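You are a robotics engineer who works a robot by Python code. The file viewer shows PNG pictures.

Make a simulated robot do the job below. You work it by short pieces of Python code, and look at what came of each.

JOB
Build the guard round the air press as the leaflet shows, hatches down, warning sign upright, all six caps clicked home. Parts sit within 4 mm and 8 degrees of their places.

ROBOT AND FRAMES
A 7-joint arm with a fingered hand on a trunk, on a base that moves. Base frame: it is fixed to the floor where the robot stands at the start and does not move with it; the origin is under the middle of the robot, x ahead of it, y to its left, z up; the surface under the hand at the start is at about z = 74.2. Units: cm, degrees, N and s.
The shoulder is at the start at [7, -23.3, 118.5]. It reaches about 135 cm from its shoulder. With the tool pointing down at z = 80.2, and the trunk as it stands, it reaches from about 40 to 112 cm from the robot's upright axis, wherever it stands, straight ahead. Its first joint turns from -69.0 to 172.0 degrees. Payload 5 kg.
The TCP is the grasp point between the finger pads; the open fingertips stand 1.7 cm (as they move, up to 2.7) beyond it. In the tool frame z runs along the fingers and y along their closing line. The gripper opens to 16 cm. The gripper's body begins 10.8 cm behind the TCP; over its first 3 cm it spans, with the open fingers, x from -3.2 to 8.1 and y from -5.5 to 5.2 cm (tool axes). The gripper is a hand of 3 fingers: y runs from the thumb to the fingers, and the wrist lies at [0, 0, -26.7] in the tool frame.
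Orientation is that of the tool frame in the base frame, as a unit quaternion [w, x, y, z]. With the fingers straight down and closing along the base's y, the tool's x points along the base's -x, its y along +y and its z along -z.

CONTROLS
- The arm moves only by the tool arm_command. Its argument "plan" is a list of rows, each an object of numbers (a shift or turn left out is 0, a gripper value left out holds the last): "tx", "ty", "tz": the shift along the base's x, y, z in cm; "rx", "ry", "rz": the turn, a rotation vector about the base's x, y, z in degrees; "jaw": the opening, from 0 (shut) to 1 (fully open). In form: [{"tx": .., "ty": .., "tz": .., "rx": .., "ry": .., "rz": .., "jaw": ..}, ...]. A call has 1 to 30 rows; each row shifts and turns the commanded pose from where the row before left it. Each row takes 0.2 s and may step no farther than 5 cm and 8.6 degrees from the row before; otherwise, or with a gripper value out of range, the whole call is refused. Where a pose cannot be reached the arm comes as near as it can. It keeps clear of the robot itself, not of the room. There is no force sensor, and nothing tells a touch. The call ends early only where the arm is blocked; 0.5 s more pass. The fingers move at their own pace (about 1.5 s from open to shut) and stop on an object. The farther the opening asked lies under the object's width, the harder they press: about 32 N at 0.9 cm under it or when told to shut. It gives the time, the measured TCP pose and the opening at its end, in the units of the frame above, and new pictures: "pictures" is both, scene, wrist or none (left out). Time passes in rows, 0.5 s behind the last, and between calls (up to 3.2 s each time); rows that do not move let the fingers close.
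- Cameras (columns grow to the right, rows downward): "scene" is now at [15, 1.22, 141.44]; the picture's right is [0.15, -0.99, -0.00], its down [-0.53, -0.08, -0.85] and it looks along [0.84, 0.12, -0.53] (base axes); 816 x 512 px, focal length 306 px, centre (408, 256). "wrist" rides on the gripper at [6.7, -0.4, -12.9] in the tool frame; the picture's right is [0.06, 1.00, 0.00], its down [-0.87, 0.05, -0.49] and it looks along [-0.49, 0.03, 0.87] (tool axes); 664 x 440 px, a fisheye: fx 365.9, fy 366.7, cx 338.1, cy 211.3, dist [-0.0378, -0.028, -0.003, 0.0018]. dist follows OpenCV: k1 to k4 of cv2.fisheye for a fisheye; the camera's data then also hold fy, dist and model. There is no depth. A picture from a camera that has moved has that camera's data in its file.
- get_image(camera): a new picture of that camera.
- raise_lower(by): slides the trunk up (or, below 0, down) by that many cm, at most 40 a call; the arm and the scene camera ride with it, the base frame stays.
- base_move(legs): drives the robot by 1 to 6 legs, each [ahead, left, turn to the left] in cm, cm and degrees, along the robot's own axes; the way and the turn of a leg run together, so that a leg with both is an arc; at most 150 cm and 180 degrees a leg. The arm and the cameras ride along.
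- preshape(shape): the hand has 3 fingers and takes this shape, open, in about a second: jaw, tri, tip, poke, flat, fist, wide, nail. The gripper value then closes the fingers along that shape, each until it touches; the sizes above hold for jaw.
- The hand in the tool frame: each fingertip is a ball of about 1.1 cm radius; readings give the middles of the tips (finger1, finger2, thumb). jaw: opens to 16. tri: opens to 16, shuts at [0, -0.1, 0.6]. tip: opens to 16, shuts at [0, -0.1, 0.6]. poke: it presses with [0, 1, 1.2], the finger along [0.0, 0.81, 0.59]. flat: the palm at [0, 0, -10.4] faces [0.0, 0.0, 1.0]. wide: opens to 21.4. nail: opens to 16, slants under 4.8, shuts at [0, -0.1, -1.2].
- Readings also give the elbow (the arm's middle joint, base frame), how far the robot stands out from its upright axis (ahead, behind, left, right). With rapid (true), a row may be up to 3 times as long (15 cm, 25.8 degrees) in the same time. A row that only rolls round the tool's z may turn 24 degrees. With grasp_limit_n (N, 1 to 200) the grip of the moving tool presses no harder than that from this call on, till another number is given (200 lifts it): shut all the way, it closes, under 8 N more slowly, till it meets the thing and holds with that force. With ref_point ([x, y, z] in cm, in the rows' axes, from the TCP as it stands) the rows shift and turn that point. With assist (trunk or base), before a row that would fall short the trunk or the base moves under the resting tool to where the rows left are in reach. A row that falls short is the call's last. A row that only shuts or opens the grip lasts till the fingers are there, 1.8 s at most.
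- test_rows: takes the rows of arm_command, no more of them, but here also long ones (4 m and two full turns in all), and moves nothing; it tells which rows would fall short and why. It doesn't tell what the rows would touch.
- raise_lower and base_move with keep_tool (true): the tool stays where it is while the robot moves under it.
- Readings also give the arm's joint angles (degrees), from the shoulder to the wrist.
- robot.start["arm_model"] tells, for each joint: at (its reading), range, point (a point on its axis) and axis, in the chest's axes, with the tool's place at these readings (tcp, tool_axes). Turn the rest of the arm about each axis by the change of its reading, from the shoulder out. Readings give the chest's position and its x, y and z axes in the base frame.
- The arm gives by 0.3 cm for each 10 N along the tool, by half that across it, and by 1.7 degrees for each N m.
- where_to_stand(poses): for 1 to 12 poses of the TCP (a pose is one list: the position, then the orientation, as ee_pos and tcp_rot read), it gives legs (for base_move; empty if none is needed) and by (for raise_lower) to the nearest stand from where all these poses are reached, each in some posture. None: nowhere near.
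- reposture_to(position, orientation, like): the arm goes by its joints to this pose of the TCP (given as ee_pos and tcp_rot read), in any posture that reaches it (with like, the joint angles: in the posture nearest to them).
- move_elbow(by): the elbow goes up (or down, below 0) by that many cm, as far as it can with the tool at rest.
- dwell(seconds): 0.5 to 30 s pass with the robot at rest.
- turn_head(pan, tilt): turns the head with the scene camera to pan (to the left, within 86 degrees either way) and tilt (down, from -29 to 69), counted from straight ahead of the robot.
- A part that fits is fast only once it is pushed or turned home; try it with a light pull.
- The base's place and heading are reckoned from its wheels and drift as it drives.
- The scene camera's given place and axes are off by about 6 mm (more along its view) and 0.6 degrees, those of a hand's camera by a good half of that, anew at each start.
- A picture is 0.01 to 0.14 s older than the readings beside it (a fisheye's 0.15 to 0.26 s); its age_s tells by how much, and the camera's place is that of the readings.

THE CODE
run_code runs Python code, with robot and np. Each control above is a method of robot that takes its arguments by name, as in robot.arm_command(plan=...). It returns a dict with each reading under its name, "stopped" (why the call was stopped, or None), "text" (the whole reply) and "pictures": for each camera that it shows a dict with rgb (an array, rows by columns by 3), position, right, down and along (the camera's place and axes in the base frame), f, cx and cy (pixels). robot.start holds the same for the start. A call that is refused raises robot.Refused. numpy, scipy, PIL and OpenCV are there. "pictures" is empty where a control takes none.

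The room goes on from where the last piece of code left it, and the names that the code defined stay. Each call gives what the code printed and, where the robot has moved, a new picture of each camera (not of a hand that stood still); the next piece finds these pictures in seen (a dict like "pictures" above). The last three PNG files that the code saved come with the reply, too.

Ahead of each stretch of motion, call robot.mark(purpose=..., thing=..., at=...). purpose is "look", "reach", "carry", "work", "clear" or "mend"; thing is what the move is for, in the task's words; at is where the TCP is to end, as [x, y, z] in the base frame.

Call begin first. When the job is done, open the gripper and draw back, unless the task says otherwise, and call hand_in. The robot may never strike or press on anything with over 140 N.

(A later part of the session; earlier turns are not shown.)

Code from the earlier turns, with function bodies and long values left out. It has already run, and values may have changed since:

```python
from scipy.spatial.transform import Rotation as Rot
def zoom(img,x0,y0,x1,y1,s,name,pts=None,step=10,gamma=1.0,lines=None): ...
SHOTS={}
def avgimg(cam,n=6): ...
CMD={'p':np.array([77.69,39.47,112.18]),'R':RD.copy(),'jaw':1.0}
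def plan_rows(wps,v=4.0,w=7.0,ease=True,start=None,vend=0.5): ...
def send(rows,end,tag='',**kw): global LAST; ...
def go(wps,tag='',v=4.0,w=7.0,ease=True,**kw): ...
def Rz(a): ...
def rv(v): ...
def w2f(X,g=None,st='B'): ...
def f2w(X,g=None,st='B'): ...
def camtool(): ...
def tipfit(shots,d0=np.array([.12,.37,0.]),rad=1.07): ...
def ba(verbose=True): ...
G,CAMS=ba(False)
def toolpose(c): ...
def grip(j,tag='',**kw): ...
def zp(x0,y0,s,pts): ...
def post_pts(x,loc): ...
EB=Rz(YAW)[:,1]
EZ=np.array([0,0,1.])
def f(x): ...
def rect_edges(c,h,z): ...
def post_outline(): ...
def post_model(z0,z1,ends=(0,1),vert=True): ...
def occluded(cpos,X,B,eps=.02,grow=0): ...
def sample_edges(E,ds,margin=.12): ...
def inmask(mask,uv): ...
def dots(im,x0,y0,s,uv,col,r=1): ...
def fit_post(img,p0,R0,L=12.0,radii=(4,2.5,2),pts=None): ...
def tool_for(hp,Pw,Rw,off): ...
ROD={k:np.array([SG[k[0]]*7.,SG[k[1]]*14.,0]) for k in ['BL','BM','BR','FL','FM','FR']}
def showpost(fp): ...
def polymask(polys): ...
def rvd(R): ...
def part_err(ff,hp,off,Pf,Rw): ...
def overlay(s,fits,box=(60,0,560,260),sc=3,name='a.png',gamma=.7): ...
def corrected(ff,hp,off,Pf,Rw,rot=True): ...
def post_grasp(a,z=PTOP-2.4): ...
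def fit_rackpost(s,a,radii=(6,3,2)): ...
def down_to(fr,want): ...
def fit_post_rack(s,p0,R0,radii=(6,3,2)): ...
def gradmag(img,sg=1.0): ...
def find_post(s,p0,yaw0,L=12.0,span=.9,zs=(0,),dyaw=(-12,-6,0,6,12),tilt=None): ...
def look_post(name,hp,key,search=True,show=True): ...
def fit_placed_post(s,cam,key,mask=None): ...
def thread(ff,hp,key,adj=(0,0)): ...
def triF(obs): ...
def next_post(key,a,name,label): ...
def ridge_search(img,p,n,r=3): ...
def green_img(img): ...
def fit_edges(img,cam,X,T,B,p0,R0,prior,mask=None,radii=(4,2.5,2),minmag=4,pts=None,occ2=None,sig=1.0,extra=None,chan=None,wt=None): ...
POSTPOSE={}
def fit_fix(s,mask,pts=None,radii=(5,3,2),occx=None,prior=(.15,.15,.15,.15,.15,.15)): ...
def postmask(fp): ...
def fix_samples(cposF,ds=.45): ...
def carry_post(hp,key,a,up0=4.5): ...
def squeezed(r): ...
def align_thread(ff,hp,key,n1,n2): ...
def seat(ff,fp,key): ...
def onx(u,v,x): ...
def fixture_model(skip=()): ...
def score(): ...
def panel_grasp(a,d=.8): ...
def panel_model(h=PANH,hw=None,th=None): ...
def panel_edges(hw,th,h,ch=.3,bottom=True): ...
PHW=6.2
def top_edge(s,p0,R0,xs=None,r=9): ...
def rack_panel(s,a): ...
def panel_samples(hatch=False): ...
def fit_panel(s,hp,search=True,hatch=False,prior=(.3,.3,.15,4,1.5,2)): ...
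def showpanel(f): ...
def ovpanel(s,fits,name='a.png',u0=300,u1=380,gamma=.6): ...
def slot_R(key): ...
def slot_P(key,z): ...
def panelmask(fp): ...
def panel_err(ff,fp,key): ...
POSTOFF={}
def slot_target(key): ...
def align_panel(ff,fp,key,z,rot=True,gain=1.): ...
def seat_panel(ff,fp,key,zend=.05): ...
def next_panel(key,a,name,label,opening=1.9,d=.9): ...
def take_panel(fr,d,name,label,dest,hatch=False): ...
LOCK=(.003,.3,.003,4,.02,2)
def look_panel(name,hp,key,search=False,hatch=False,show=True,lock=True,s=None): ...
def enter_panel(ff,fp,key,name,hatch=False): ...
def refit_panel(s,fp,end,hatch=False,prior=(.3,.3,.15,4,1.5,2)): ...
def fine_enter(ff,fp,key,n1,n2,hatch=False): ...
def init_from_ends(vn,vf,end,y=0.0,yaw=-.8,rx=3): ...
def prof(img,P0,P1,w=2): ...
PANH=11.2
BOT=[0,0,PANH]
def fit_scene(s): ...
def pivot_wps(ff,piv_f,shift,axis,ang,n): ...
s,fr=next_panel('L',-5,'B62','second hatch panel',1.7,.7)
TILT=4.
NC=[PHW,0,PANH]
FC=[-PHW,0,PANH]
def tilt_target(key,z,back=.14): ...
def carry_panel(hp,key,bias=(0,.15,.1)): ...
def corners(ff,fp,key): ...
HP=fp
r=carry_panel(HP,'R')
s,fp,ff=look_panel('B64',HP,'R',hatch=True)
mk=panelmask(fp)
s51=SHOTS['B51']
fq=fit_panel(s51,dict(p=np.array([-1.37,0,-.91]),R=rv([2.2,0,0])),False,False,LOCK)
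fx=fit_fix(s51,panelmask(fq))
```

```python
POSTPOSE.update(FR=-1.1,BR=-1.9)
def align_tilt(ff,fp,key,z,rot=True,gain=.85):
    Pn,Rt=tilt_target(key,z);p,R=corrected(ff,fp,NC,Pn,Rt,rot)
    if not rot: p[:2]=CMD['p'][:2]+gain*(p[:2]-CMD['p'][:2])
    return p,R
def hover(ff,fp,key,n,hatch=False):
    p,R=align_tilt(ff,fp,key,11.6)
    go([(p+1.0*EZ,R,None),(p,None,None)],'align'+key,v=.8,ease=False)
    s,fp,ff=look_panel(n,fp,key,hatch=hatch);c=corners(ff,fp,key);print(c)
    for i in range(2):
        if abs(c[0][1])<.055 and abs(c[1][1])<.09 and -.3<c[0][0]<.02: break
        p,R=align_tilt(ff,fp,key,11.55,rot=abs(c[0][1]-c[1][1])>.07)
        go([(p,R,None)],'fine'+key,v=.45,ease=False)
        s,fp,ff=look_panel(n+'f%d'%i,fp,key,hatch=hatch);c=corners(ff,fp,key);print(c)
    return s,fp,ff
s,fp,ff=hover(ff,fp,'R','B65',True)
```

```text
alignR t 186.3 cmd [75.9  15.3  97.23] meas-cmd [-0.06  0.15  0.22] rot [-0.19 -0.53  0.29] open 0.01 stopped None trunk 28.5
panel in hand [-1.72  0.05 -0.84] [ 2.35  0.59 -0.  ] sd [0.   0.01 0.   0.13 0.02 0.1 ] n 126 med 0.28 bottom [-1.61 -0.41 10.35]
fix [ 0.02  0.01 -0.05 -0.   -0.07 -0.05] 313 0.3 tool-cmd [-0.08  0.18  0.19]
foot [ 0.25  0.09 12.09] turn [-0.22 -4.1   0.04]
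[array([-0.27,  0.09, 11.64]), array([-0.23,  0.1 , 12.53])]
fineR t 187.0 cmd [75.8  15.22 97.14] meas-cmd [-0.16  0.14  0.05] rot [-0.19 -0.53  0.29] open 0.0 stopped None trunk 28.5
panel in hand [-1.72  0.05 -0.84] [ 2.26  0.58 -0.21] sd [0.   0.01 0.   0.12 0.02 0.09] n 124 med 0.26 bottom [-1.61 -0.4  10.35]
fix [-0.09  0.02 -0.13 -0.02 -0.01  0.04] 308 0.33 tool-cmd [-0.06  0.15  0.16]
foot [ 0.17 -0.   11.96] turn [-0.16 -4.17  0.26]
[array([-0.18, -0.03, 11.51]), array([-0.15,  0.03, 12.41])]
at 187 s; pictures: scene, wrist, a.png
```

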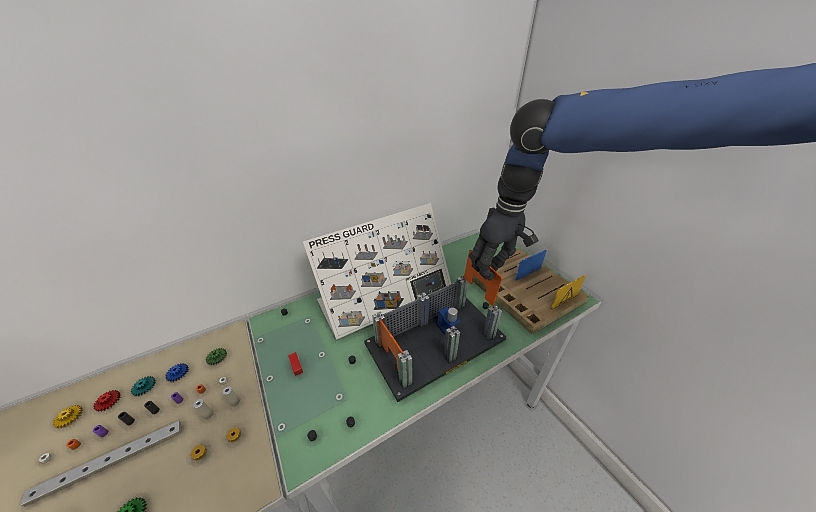

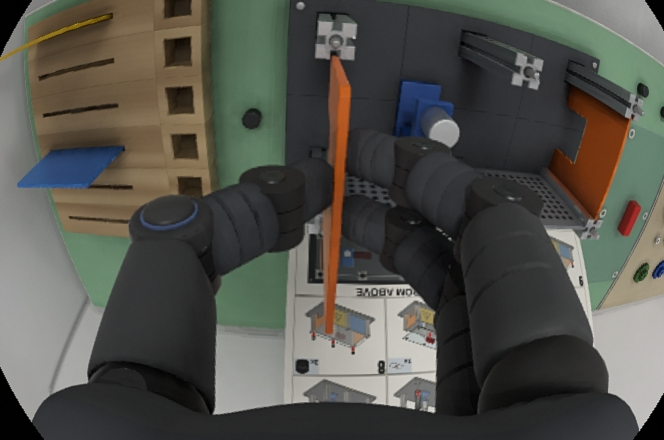

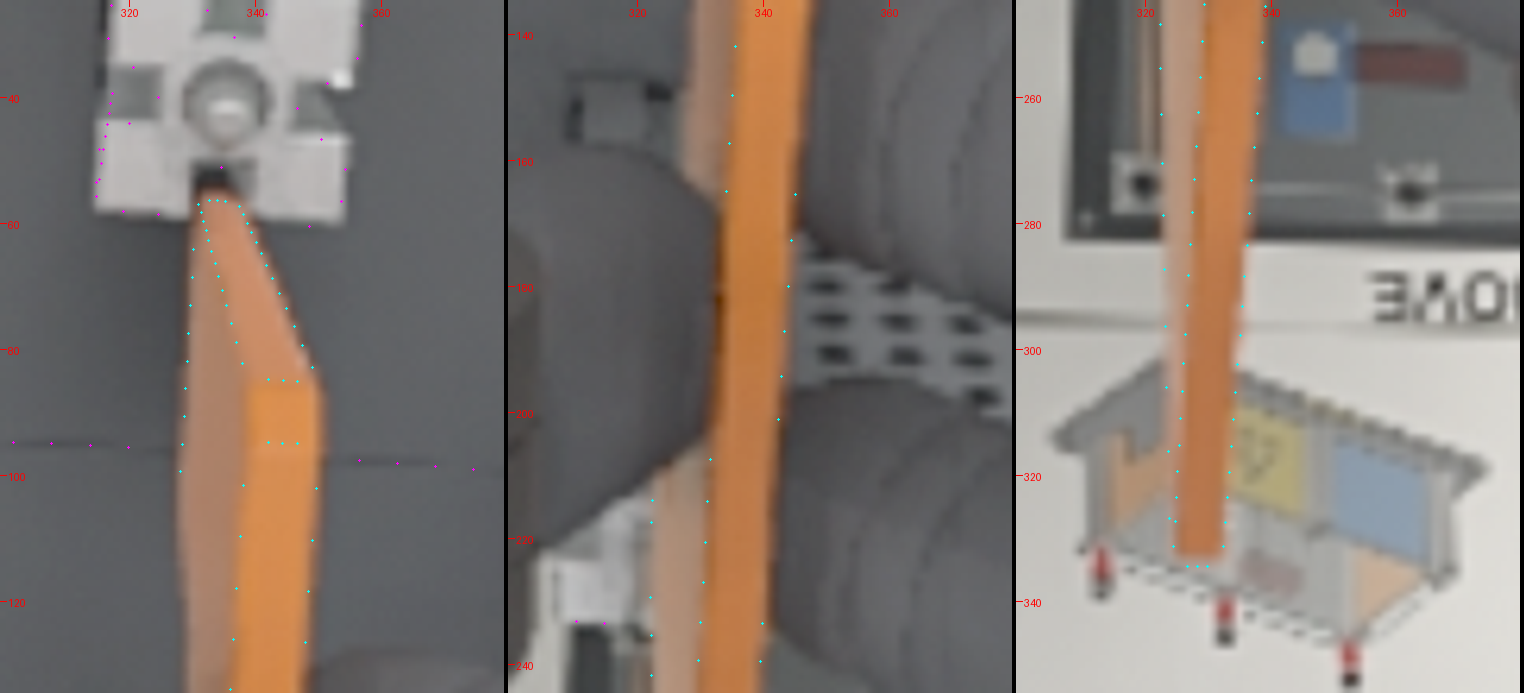

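```python
def dip_pivot(ff,fp,key,n,hatch=False):
    c,Rw=slot_target(key);cn,cf=corners(ff,fp,key);ux=Rw[:,0];uy=Rw[:,1]
    th=np.degrees(np.arcsin((cf[2]-cn[2])/(2*PHW)))
    p1=CMD['p']-(cn[2]-10.65)*EZ-.6*cn[1]*uy
    p2=p1+ux*(.07-cn[0])
    off=CMD['p']-ff['tp'];piv=f2w(c+[0,0,11.2])+ux*6.3+off
    w=[(p1,CMD['R'],None),(p2,CMD['R'],None)]
    for i in (1,2,3,4):
        Q=rv(uy*th*i/4);w.append((piv+Q@(p2-piv),Q@CMD['R'],None))
    w.append((w[-1][0]-.9*EZ-.05*ux,w[-1][1],None))
    rows=[];st=CMD
    for x in w:
        rr_,st=plan_rows([x],v=.5,w=1.3,ease=False,start=st);rows+=rr_
    send(rows,st,'pivot'+key)
    s,fp,ff=look_panel(n,fp,key,hatch=hatch);print(corners(ff,fp,key));return s,fp,ff
s,fp,ff=dip_pivot(ff,fp,'R','B66',True)
```

```text
pivotR t 189.1 cmd [76.31 15.31 95.08] meas-cmd [-0.    0.17  0.18] rot [ 0.12 -0.42  0.26] open 0.0 stopped None trunk 28.5
panel in hand [-1.72  0.03 -0.84] [2.34 0.59 0.11] sd [0.   0.01 0.   0.14 0.02 0.1 ] n 127 med 0.3 bottom [-1.61 -0.43 10.35]
fix [-0.03  0.04 -0.22 -0.03 -0.09 -0.03] 329 0.27 tool-cmd [-0.01  0.14  0.28]
foot [-0.02  0.02  9.87] turn [ 0.03  0.02 -0.15]
[array([0.02, 0.03, 9.87]), array([0.02, 0.  , 9.87])]
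at 189 s; pictures: scene, wrist, a.png
```

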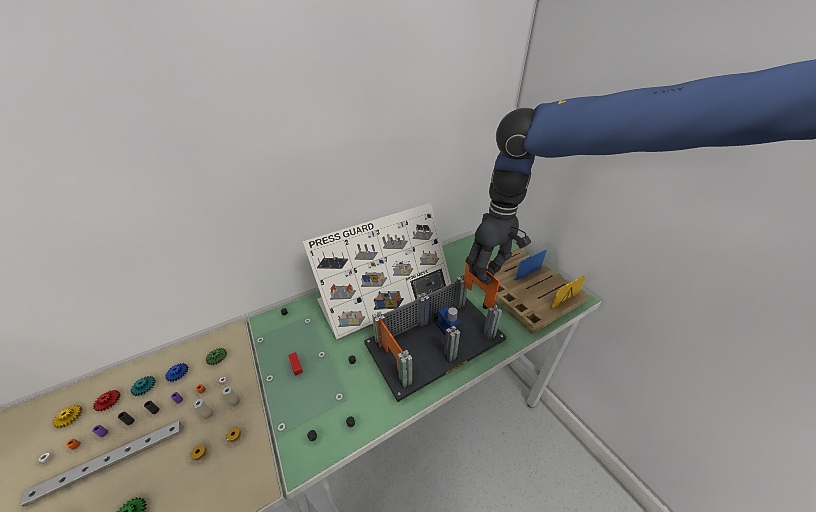

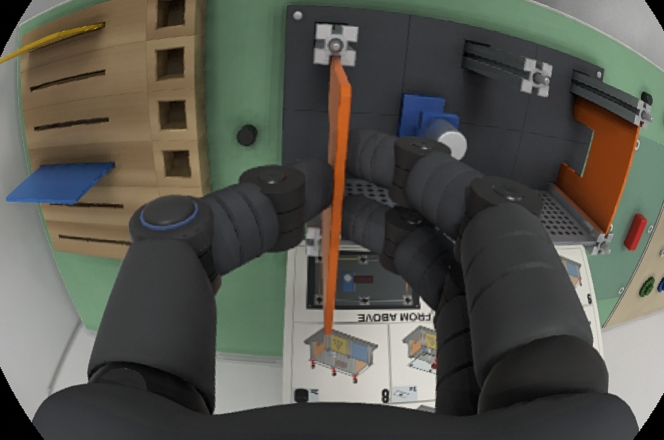

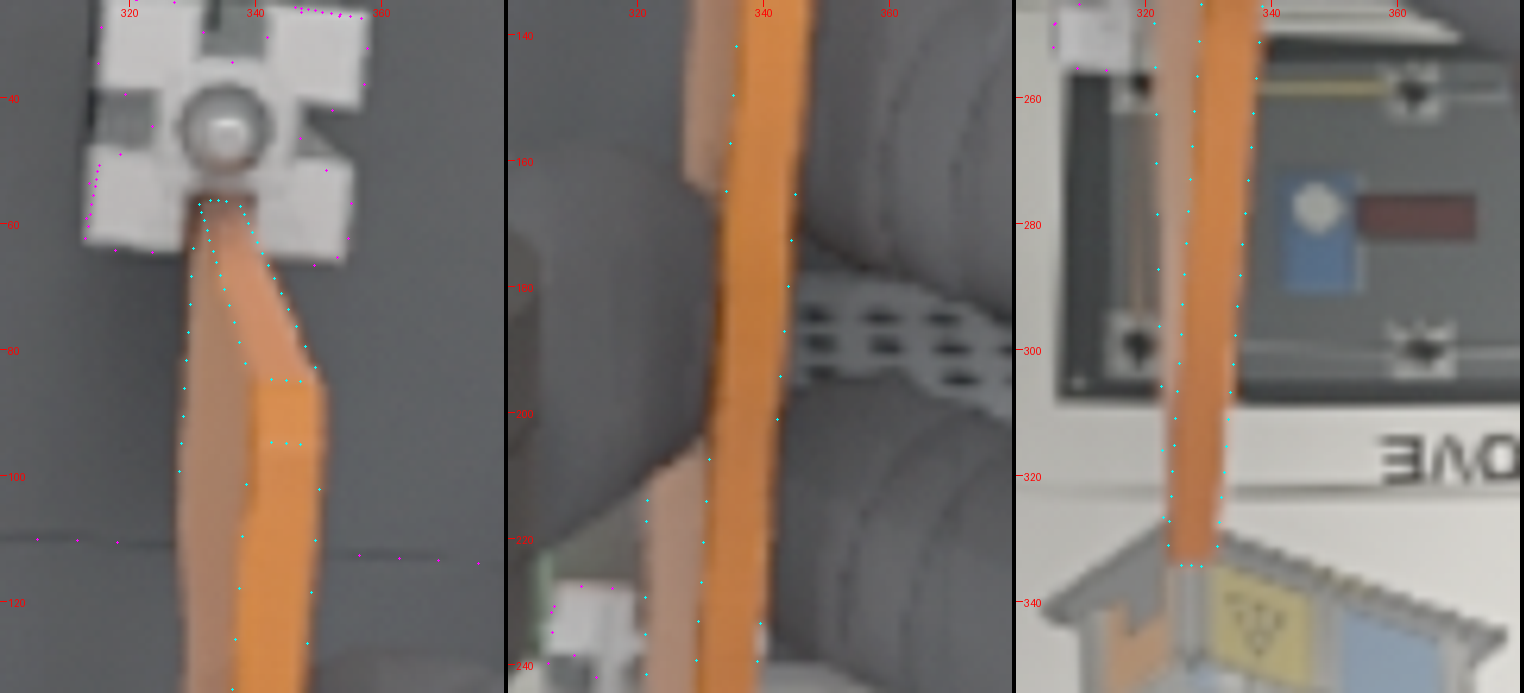

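```python
r=seat_panel(ff,fp,'R',.05)
s,fp,ff=look_panel('B67',fp,'R',hatch=True,show=False)
zoom(s['wrist']['rgb'],250,0,450,420,2.2,'b.png',gamma=.7,step=0)
e=part_err(ff,fp,BOT,slot_P('R',0),slot_R('R'))[0];assert e[2]<.4 and fp['med']<.7
s,fr=next_panel('R',5,'B68','blue panel',1.9,.9)
assert fr['q']>.7 and abs(fr['p'][1])<.6
s,fp=take_panel(fr,.85,'B69','blue panel to the front left slots','FL')
```

```text
seatR t 191.1 cmd [76.32 15.3  85.26] meas-cmd [-0.13  0.04  0.1 ] rot [ 0.   -0.43  0.26] open 0.0 stopped None trunk 28.5
panel in hand [-1.72  0.04 -0.84] [ 2.34  0.59 -0.18] sd [0.   0.01 0.   0.14 0.02 0.1 ] n 118 med 0.43 bottom [-1.61 -0.42 10.35]
fix [-0.07  0.03 -0.13 -0.02 -0.1  -0.11] 284 0.42 tool-cmd [-0.01  0.07  0.24]
foot [-0.02 -0.06  0.01] turn [-0.01  0.04  0.21]
rel t 192.2 cmd [76.32 15.3  85.26] meas-cmd [-0.13  0.06  0.08] rot [ 0.12 -0.53  0.26] open 1.9 stopped None trunk 28.5
pre t 196.5 cmd [ 86.97 -13.46  88.75] meas-cmd [-0.11  0.14 -0.24] rot [ 0.24  0.1  -0.06] open 1.92 stopped None trunk 28.5
wall 29.578070324999434 [107.3, 40.1, -128.5, 68.6, -69.0, 21.8, -87.6]
rack panel pred [-1.36 -0.19  3.37] found [-1.36 -0.14  3.37] [ 0.04  0.18 -0.02] 0.95
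down t 198.4 cmd [ 87.1  -13.58  84.52] meas-cmd [-0.06 -0.14 -0.09] rot [ 0.24  0.1  -0.06] open 1.92 stopped None trunk 28.5
grip t 199.9 cmd [ 87.1  -13.58  84.52] meas-cmd [-0.05 -0.14 -0.06] rot [ 0.15  0.17 -0.06] open 0.09 stopped None trunk 28.5
[[1.57, 1.08, 0.67], [-1.48, 1.08, 0.55], [0.02, -0.97, 0.36]]
lift t 201.3 cmd [ 86.7  -10.61  92.52] meas-cmd [-0.18  0.11  0.14] rot [ 0.09 -0.08 -0.06] open 0.1 stopped None trunk 28.5
panel in hand [-1.72  0.   -0.9 ] [ 1.96  1.02 -0.39] sd [0.03 0.01 0.03 0.1  0.19 0.09] n 145 med 0.19 bottom [-1.53 -0.38 10.29]
at 201 s; pictures: scene, wrist, b.png, a.png
```

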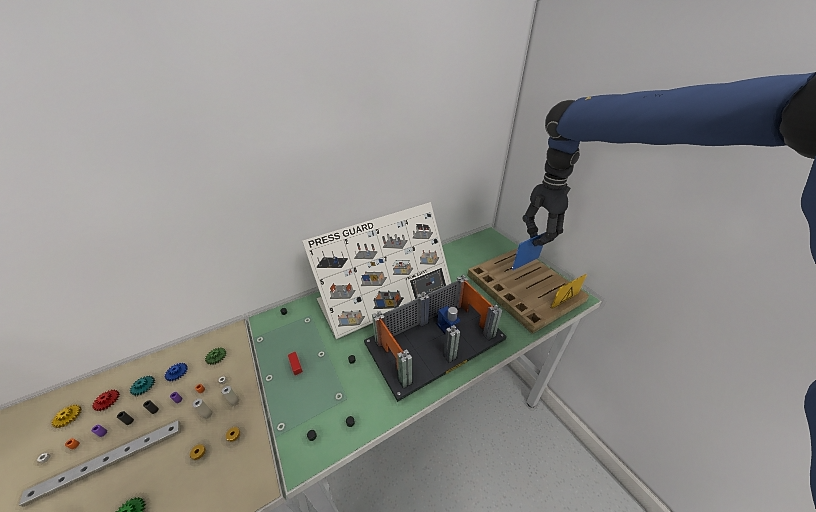

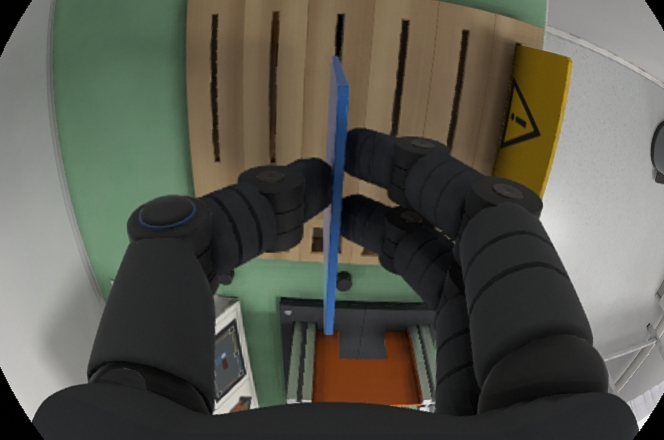

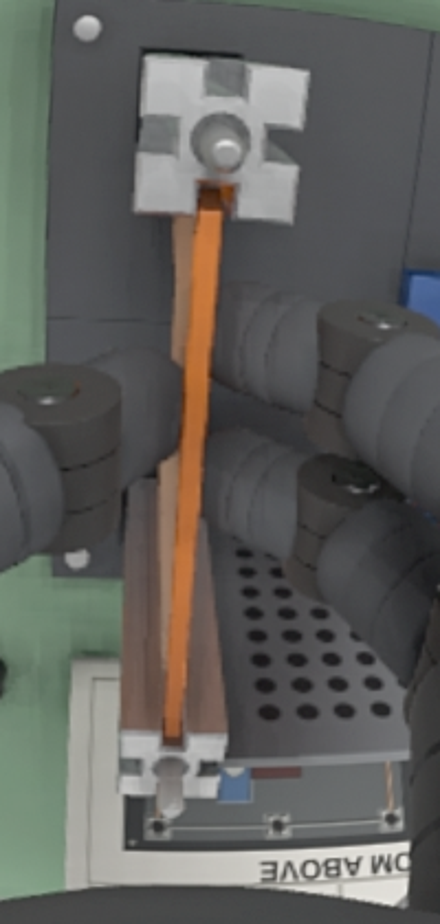

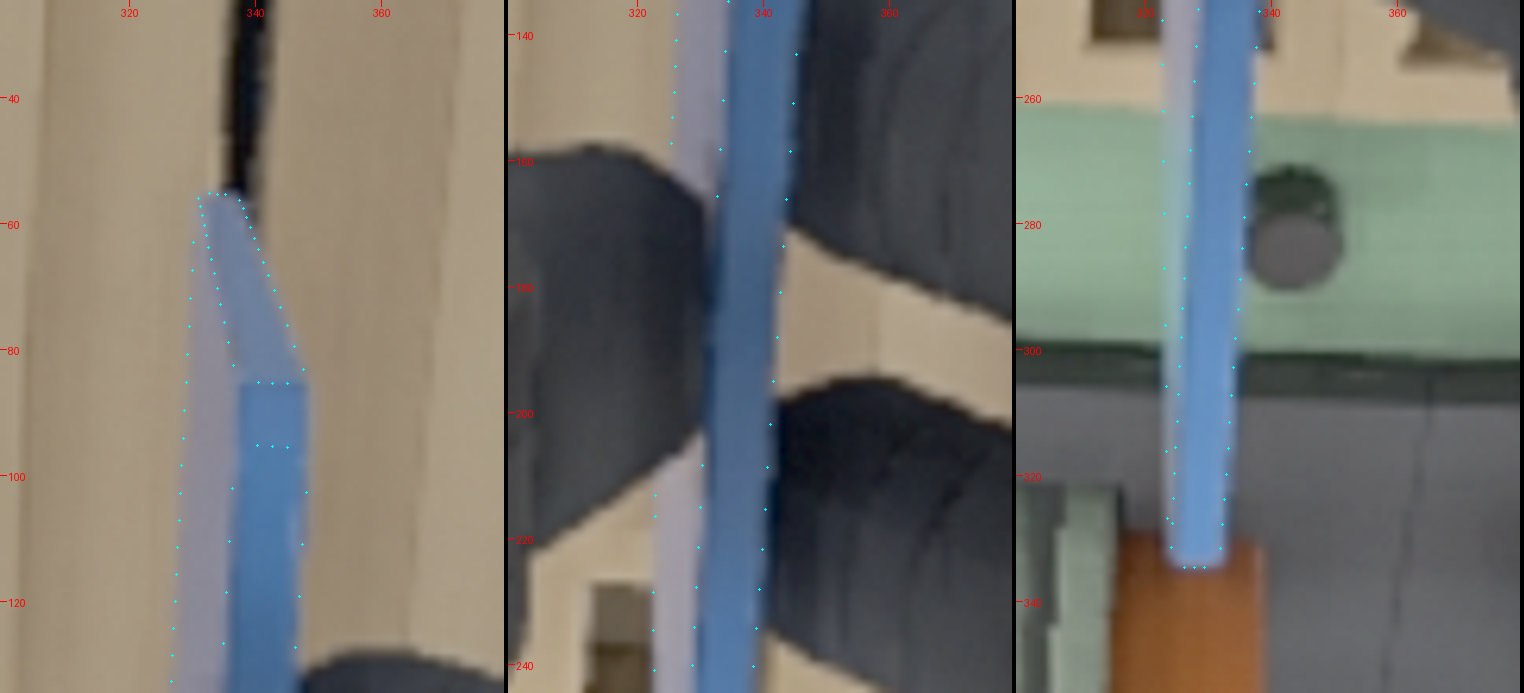

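```python
import inspect
HP=fp
carry_panel(HP,'FL')
s,fp,ff=look_panel('B70',HP,'FL');print(corners(ff,fp,'FL'))
for k in ('FL','FM') if 'FM' in ROD else ():
    pass
print(list(ROD.keys()),POSTOFF, {k:v for k,v in POSTPOSE.items()} if 'POSTPOSE' in globals() else None)
```

```text
overFL t 205.2 cmd [68.51 33.12 98.91] meas-cmd [-0.2  -0.06  0.02] rot [ 0.16 -0.05  0.26] open 0.1 stopped None trunk 28.5
panel in hand [-1.72  0.02 -0.9 ] [ 2.27  1.02 -0.41] sd [0.   0.01 0.   0.12 0.02 0.1 ] n 141 med 0.33 bottom [-1.53 -0.43 10.29]
fix [ 0.08  0.14 -0.21  0.04 -0.05  0.01] 165 0.26 tool-cmd [-0.33 -0.23  0.2 ]
foot [-0.34 -0.17 13.84] turn [ 4.16 -0.33  0.46]
[array([ 0.16,  0.29, 13.39]), array([ 0.19,  0.4 , 14.29])]
['BL', 'BM', 'BR', 'FL', 'FM', 'FR'] {'FL': array([0.  , 0.04, 0.  ])} {'BL': -1.2, 'BM': -0.7, 'FL': -2.1, 'FM': 0, 'BR': -1.9, 'FR': -1.1}
at 205 s; pictures: scene, wrist, a.png
```

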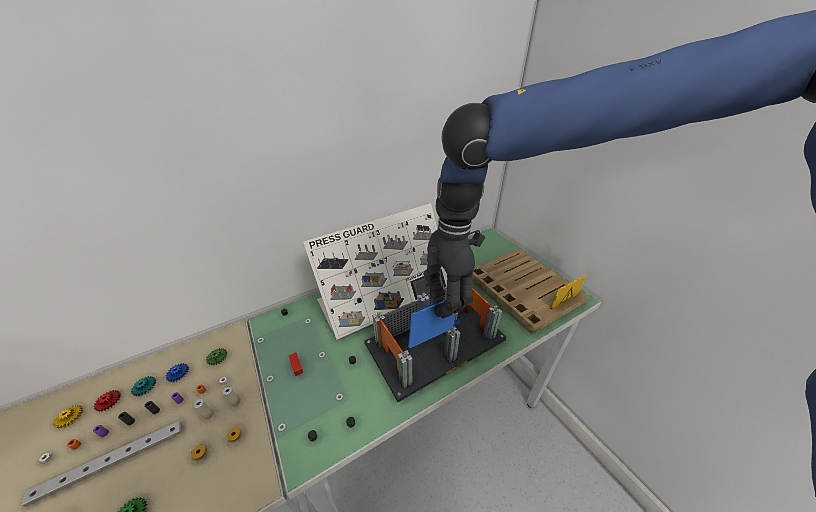

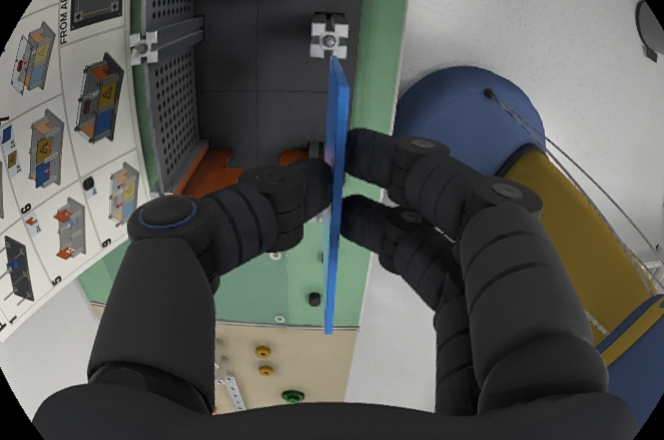

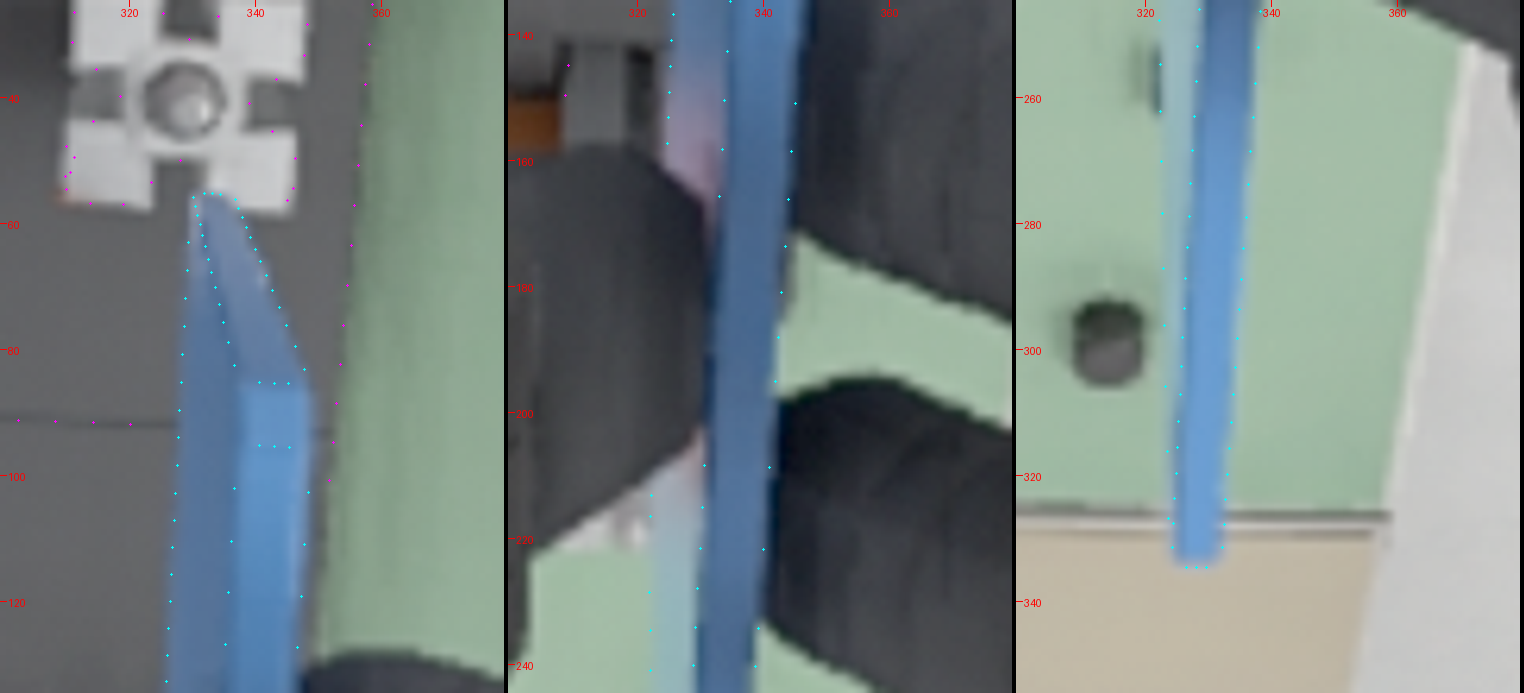

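```python
f1=fit_placed_post(s,ff['cam'],'FM',panelmask(fp))
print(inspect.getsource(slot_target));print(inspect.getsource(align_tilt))
zoom
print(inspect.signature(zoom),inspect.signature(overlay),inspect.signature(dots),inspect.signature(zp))
```

```text
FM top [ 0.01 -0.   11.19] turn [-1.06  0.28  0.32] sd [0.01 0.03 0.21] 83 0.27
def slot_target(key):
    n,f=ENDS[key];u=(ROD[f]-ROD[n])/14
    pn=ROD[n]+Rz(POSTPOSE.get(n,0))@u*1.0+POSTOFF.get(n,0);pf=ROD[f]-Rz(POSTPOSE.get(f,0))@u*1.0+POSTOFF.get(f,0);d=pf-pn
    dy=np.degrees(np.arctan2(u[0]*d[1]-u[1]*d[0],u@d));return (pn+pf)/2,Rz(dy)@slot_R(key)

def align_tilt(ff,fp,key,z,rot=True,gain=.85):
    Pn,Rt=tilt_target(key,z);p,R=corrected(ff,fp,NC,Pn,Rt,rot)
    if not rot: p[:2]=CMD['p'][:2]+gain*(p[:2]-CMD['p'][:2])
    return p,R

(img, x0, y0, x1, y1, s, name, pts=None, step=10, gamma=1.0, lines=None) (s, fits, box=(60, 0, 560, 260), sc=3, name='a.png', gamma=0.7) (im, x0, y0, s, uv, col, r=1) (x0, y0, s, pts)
at 205 s; pictures: none, as the robot has not moved
```

```python
POSTPOSE['FM']=.2
s,fp,ff=hover(ff,fp,'FL','B71')
```

```text
alignFL t 206.2 cmd [68.84 33.5  97.1 ] meas-cmd [-0.28  0.05  0.15] rot [0.56 0.22 0.33] open 0.1 stopped None trunk 28.5
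panel in hand [-1.72  0.02 -0.9 ] [ 2.27  1.03 -0.36] sd [0.   0.01 0.   0.12 0.02 0.1 ] n 141 med 0.31 bottom [-1.52 -0.43 10.29]
fix [ 0.14  0.02 -0.24 -0.03 -0.11 -0.04] 173 0.25 tool-cmd [-0.24 -0.14  0.16]
foot [ 0.06  0.29 12.01] turn [ 4.54  0.25 -0.07]
[array([-0.31, -0.05, 11.52]), array([-0.27, -0.07, 12.5 ])]
fineFL t 206.6 cmd [68.82 33.35 97.13] meas-cmd [-0.05  0.02  0.07] rot [0.65 0.15 0.25] open 0.1 stopped None trunk 28.5
panel in hand [-1.72  0.02 -0.9 ] [ 2.34  1.03 -0.39] sd [0.   0.01 0.   0.12 0.02 0.1 ] n 141 med 0.27 bottom [-1.52 -0.44 10.29]
fix [ 0.03  0.03 -0.13 -0.01 -0.06 -0.05] 173 0.27 tool-cmd [-0.25 -0.02  0.16]
foot [ 0.06  0.26 12.04] turn [ 4.52  0.02 -0.08]
[array([-0.28, -0.05, 11.55]), array([-0.24, -0.07, 12.53])]
at 207 s; pictures: scene, wrist, a.png
```

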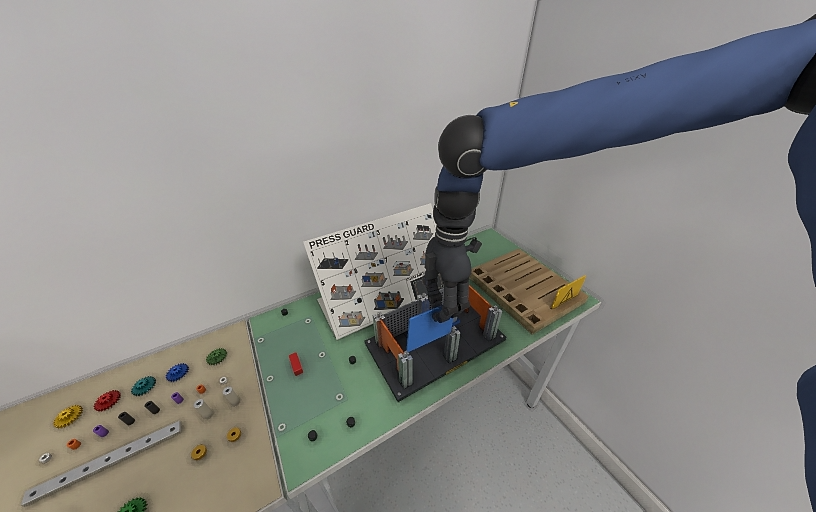

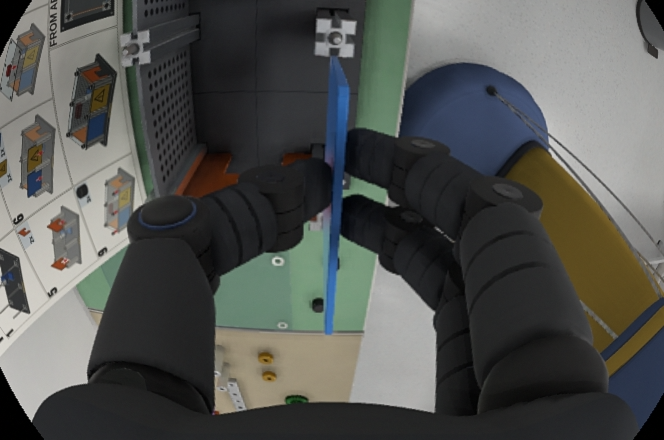

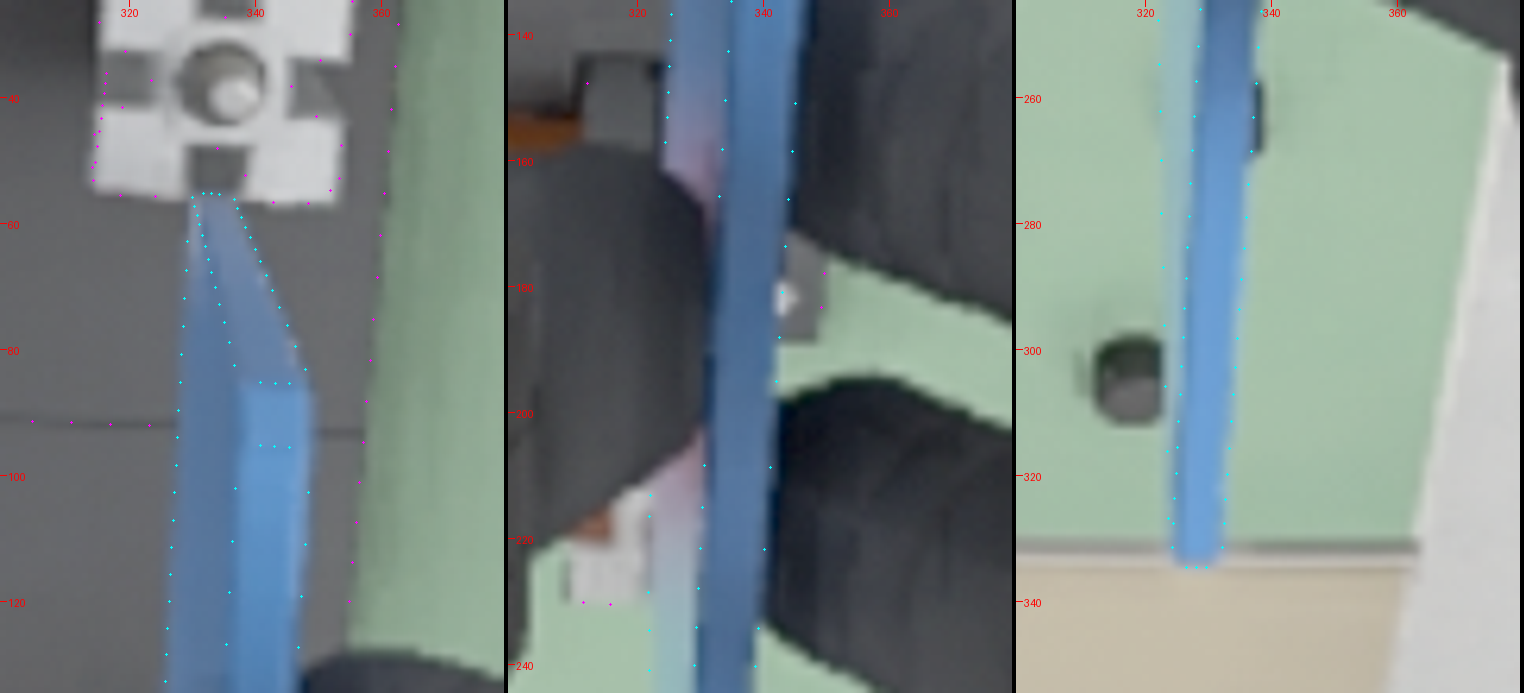

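```python
s,fp,ff=dip_pivot(ff,fp,'FL','B72')
```

```text
pivotFL t 208.9 cmd [68.72 33.82 95.01] meas-cmd [-0.13 -0.02  0.05] rot [ 0.22 -0.09  0.34] open 0.1 stopped None trunk 28.5
panel in hand [-1.72 -0.   -0.9 ] [ 1.95  1.02 -0.26] sd [0.   0.01 0.   0.12 0.02 0.1 ] n 145 med 0.33 bottom [-1.52 -0.39 10.29]
fix [ 0.06  0.06 -0.15  0.02 -0.08 -0.01] 169 0.37 tool-cmd [-0.21 -0.09  0.28]
foot [ 0.03 -0.21  9.86] turn [-0.37  0.26 -0.14]
[array([ 0.21, -0.02,  9.9 ]), array([ 0.21, -0.05,  9.82])]
at 209 s; pictures: scene, wrist, a.png
```

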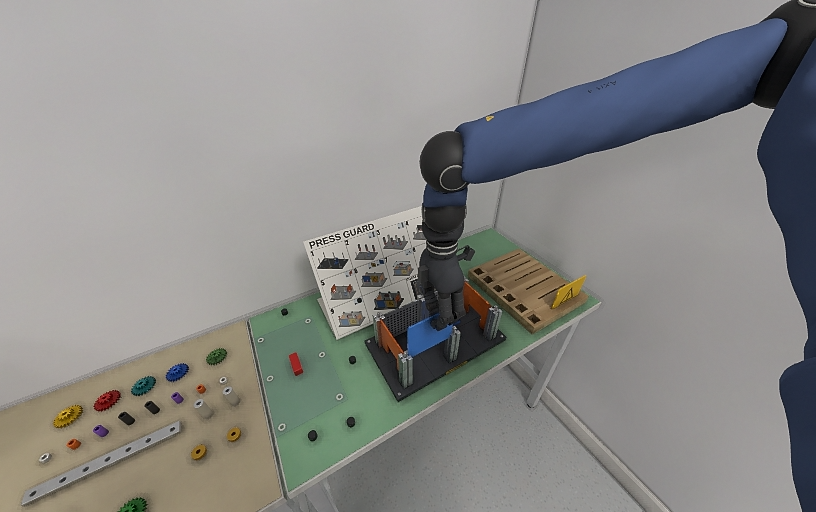

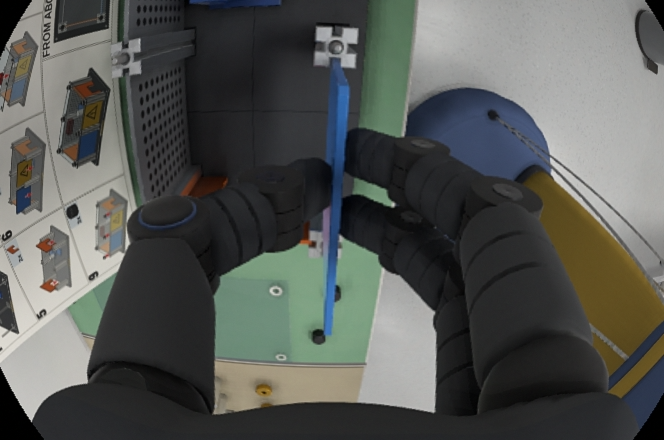

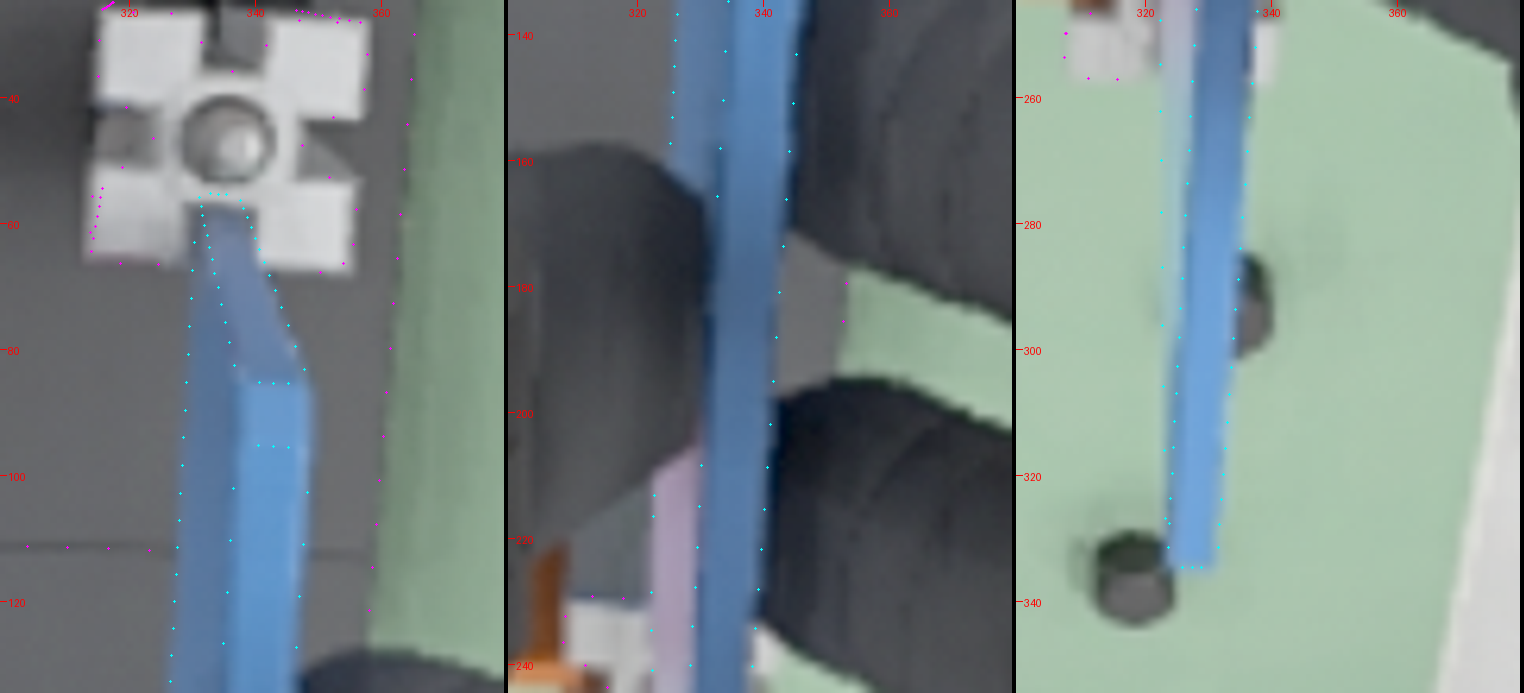

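```python
seat_panel(ff,fp,'FL',.05)
s,fp,ff=look_panel('B73',fp,'FL');print(corners(ff,fp,'FL'))
```

```text
seatFL t 210.9 cmd [68.65 33.91 85.2 ] meas-cmd [-0.25  0.03  0.1 ] rot [ 0.39 -0.08  0.33] open 0.13 stopped None trunk 28.5
panel in hand [-1.72 -0.   -0.9 ] [ 2.28  1.02 -0.35] sd [0.   0.01 0.   0.13 0.02 0.11] n 141 med 0.36 bottom [-1.53 -0.45 10.29]
fix [ 0.09  0.04 -0.04  0.02 -0.13 -0.09] 196 0.34 tool-cmd [-0.28 -0.15  0.23]
foot [-0.04 -0.16  0.  ] turn [-0.39 -0.06 -0.08]
[array([0.16, 0.05, 0.04]), array([ 0.16,  0.03, -0.04])]
at 211 s; pictures: scene, wrist, a.png
```

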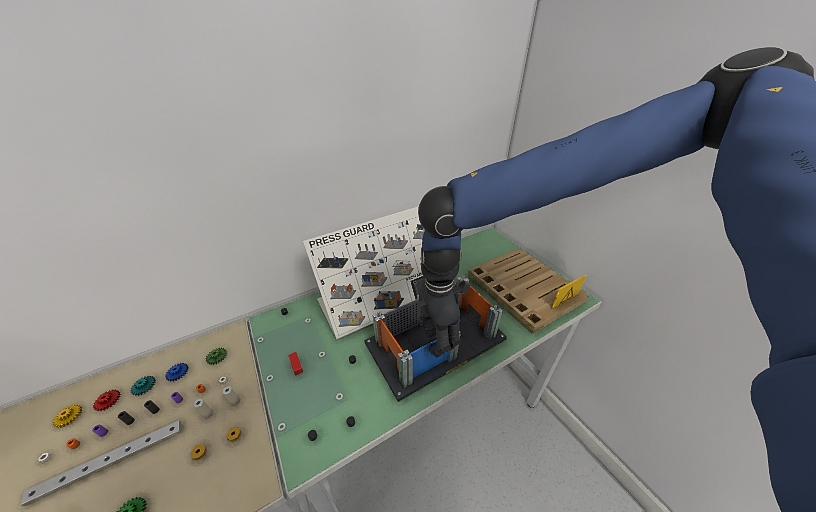

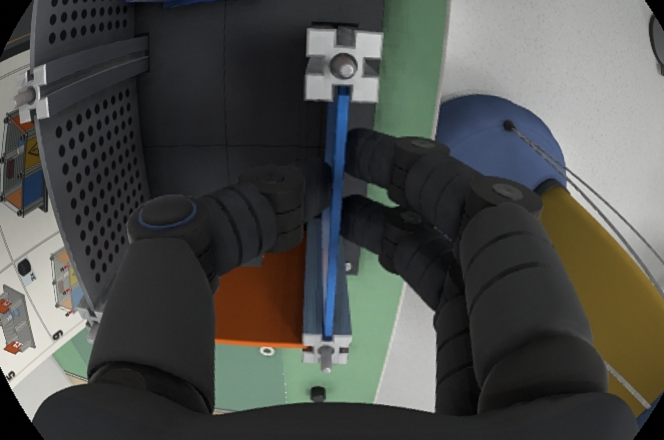

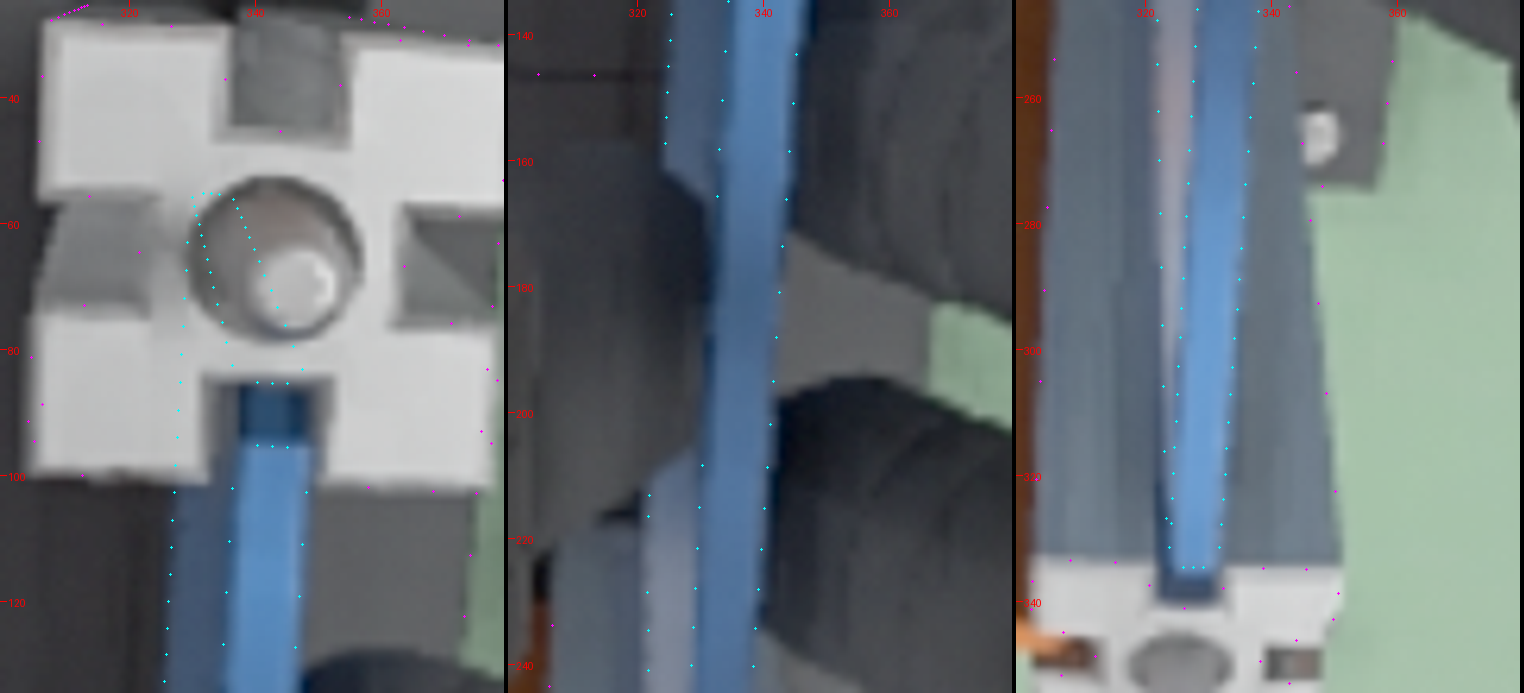

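```python
s,fr=next_panel('FL',-10,'B74','yellow panel',1.9,.9)
print(fr['p'],rvd(fr['R']))
```

```text
rel t 212.1 cmd [68.65 33.91 85.2 ] meas-cmd [-0.28  0.08  0.16] rot [0.46 0.   0.33] open 1.93 stopped None trunk 28.5
pre t 216.0 cmd [ 72.11 -15.48  88.75] meas-cmd [ 0.01 -0.02 -0.04] rot [ 0.24  0.1  -0.14] open 2.02 stopped None trunk 28.5
wall 25.095429104414304 [114.3, 55.9, -130.4, 88.4, -70.5, 13.7, -85.7]
rack panel pred [-1.64 -0.23  3.63] found [-1.64 -0.22  3.63] [ 0.02  0.19 -0.09] 0.98
[-1.64 -0.22  3.63] [ 0.02  0.19 -0.09]
at 216 s; pictures: scene, wrist, a.png
```

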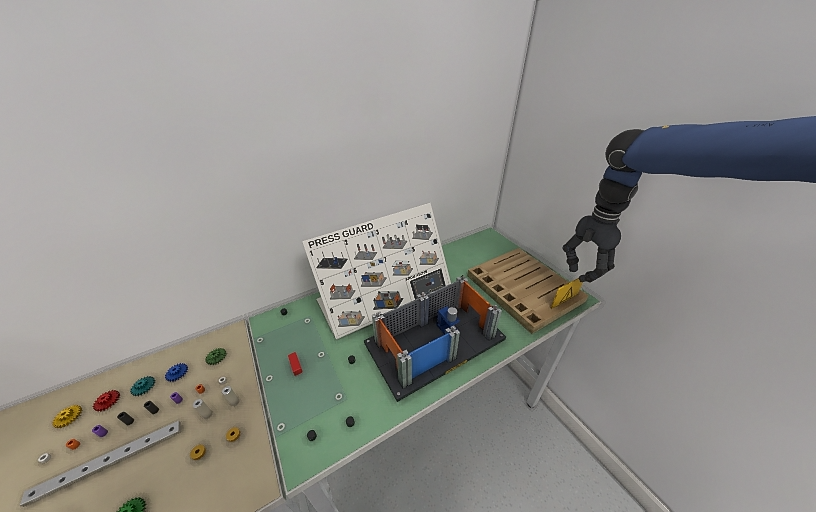

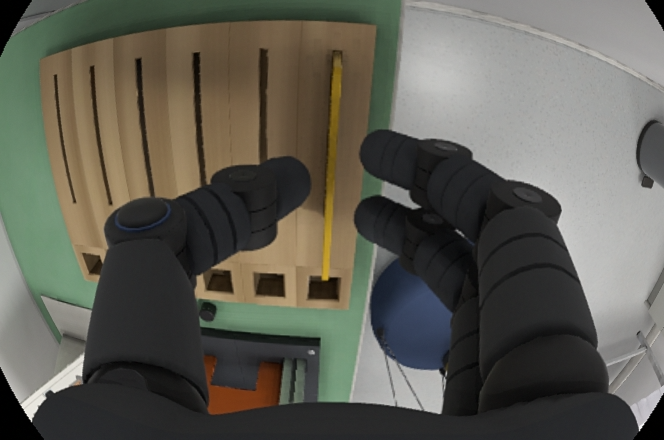

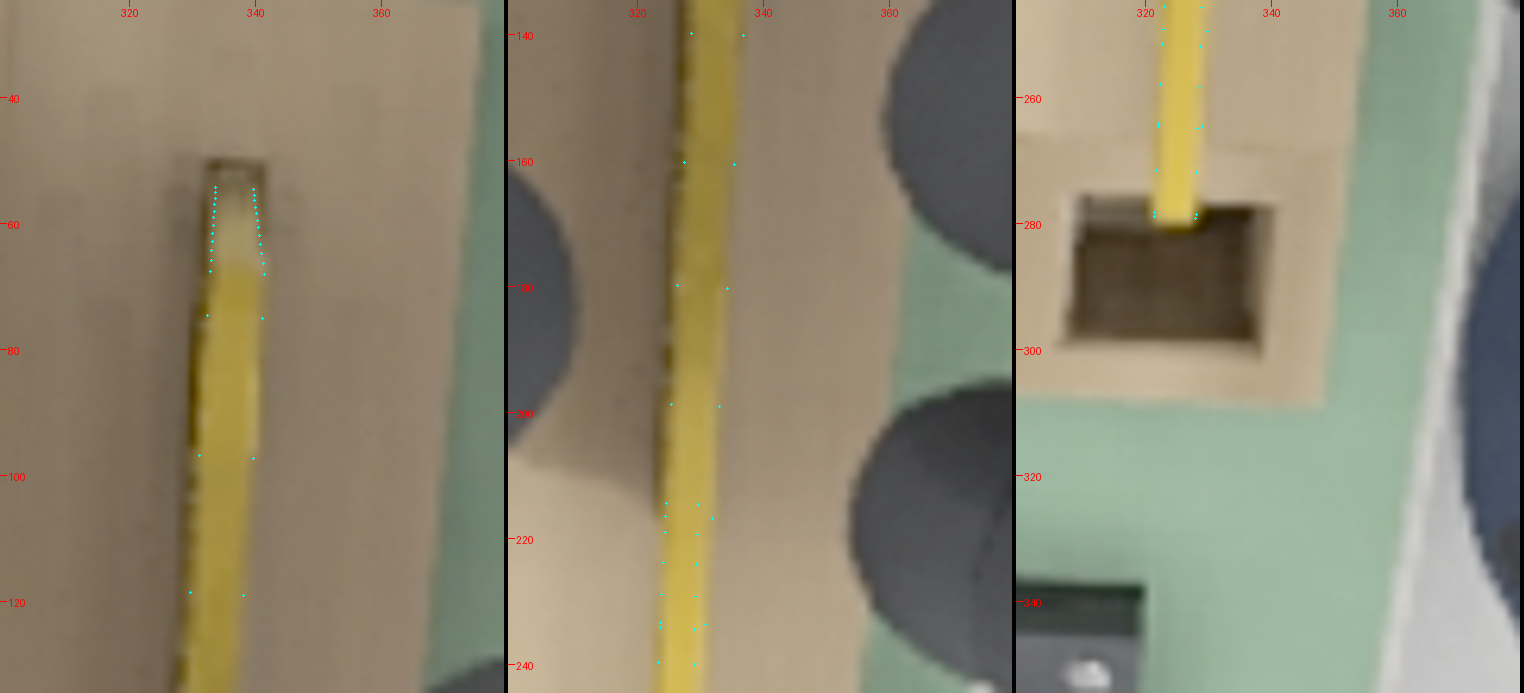

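```python
im=avgimg('scene',8)[0]['rgb']
zoom(im,540,260,600,320,14,'a.png')
zoom(im,300,200,460,340,7,'b.png')
```

```text
at 216 s; pictures: a.png, b.png
```

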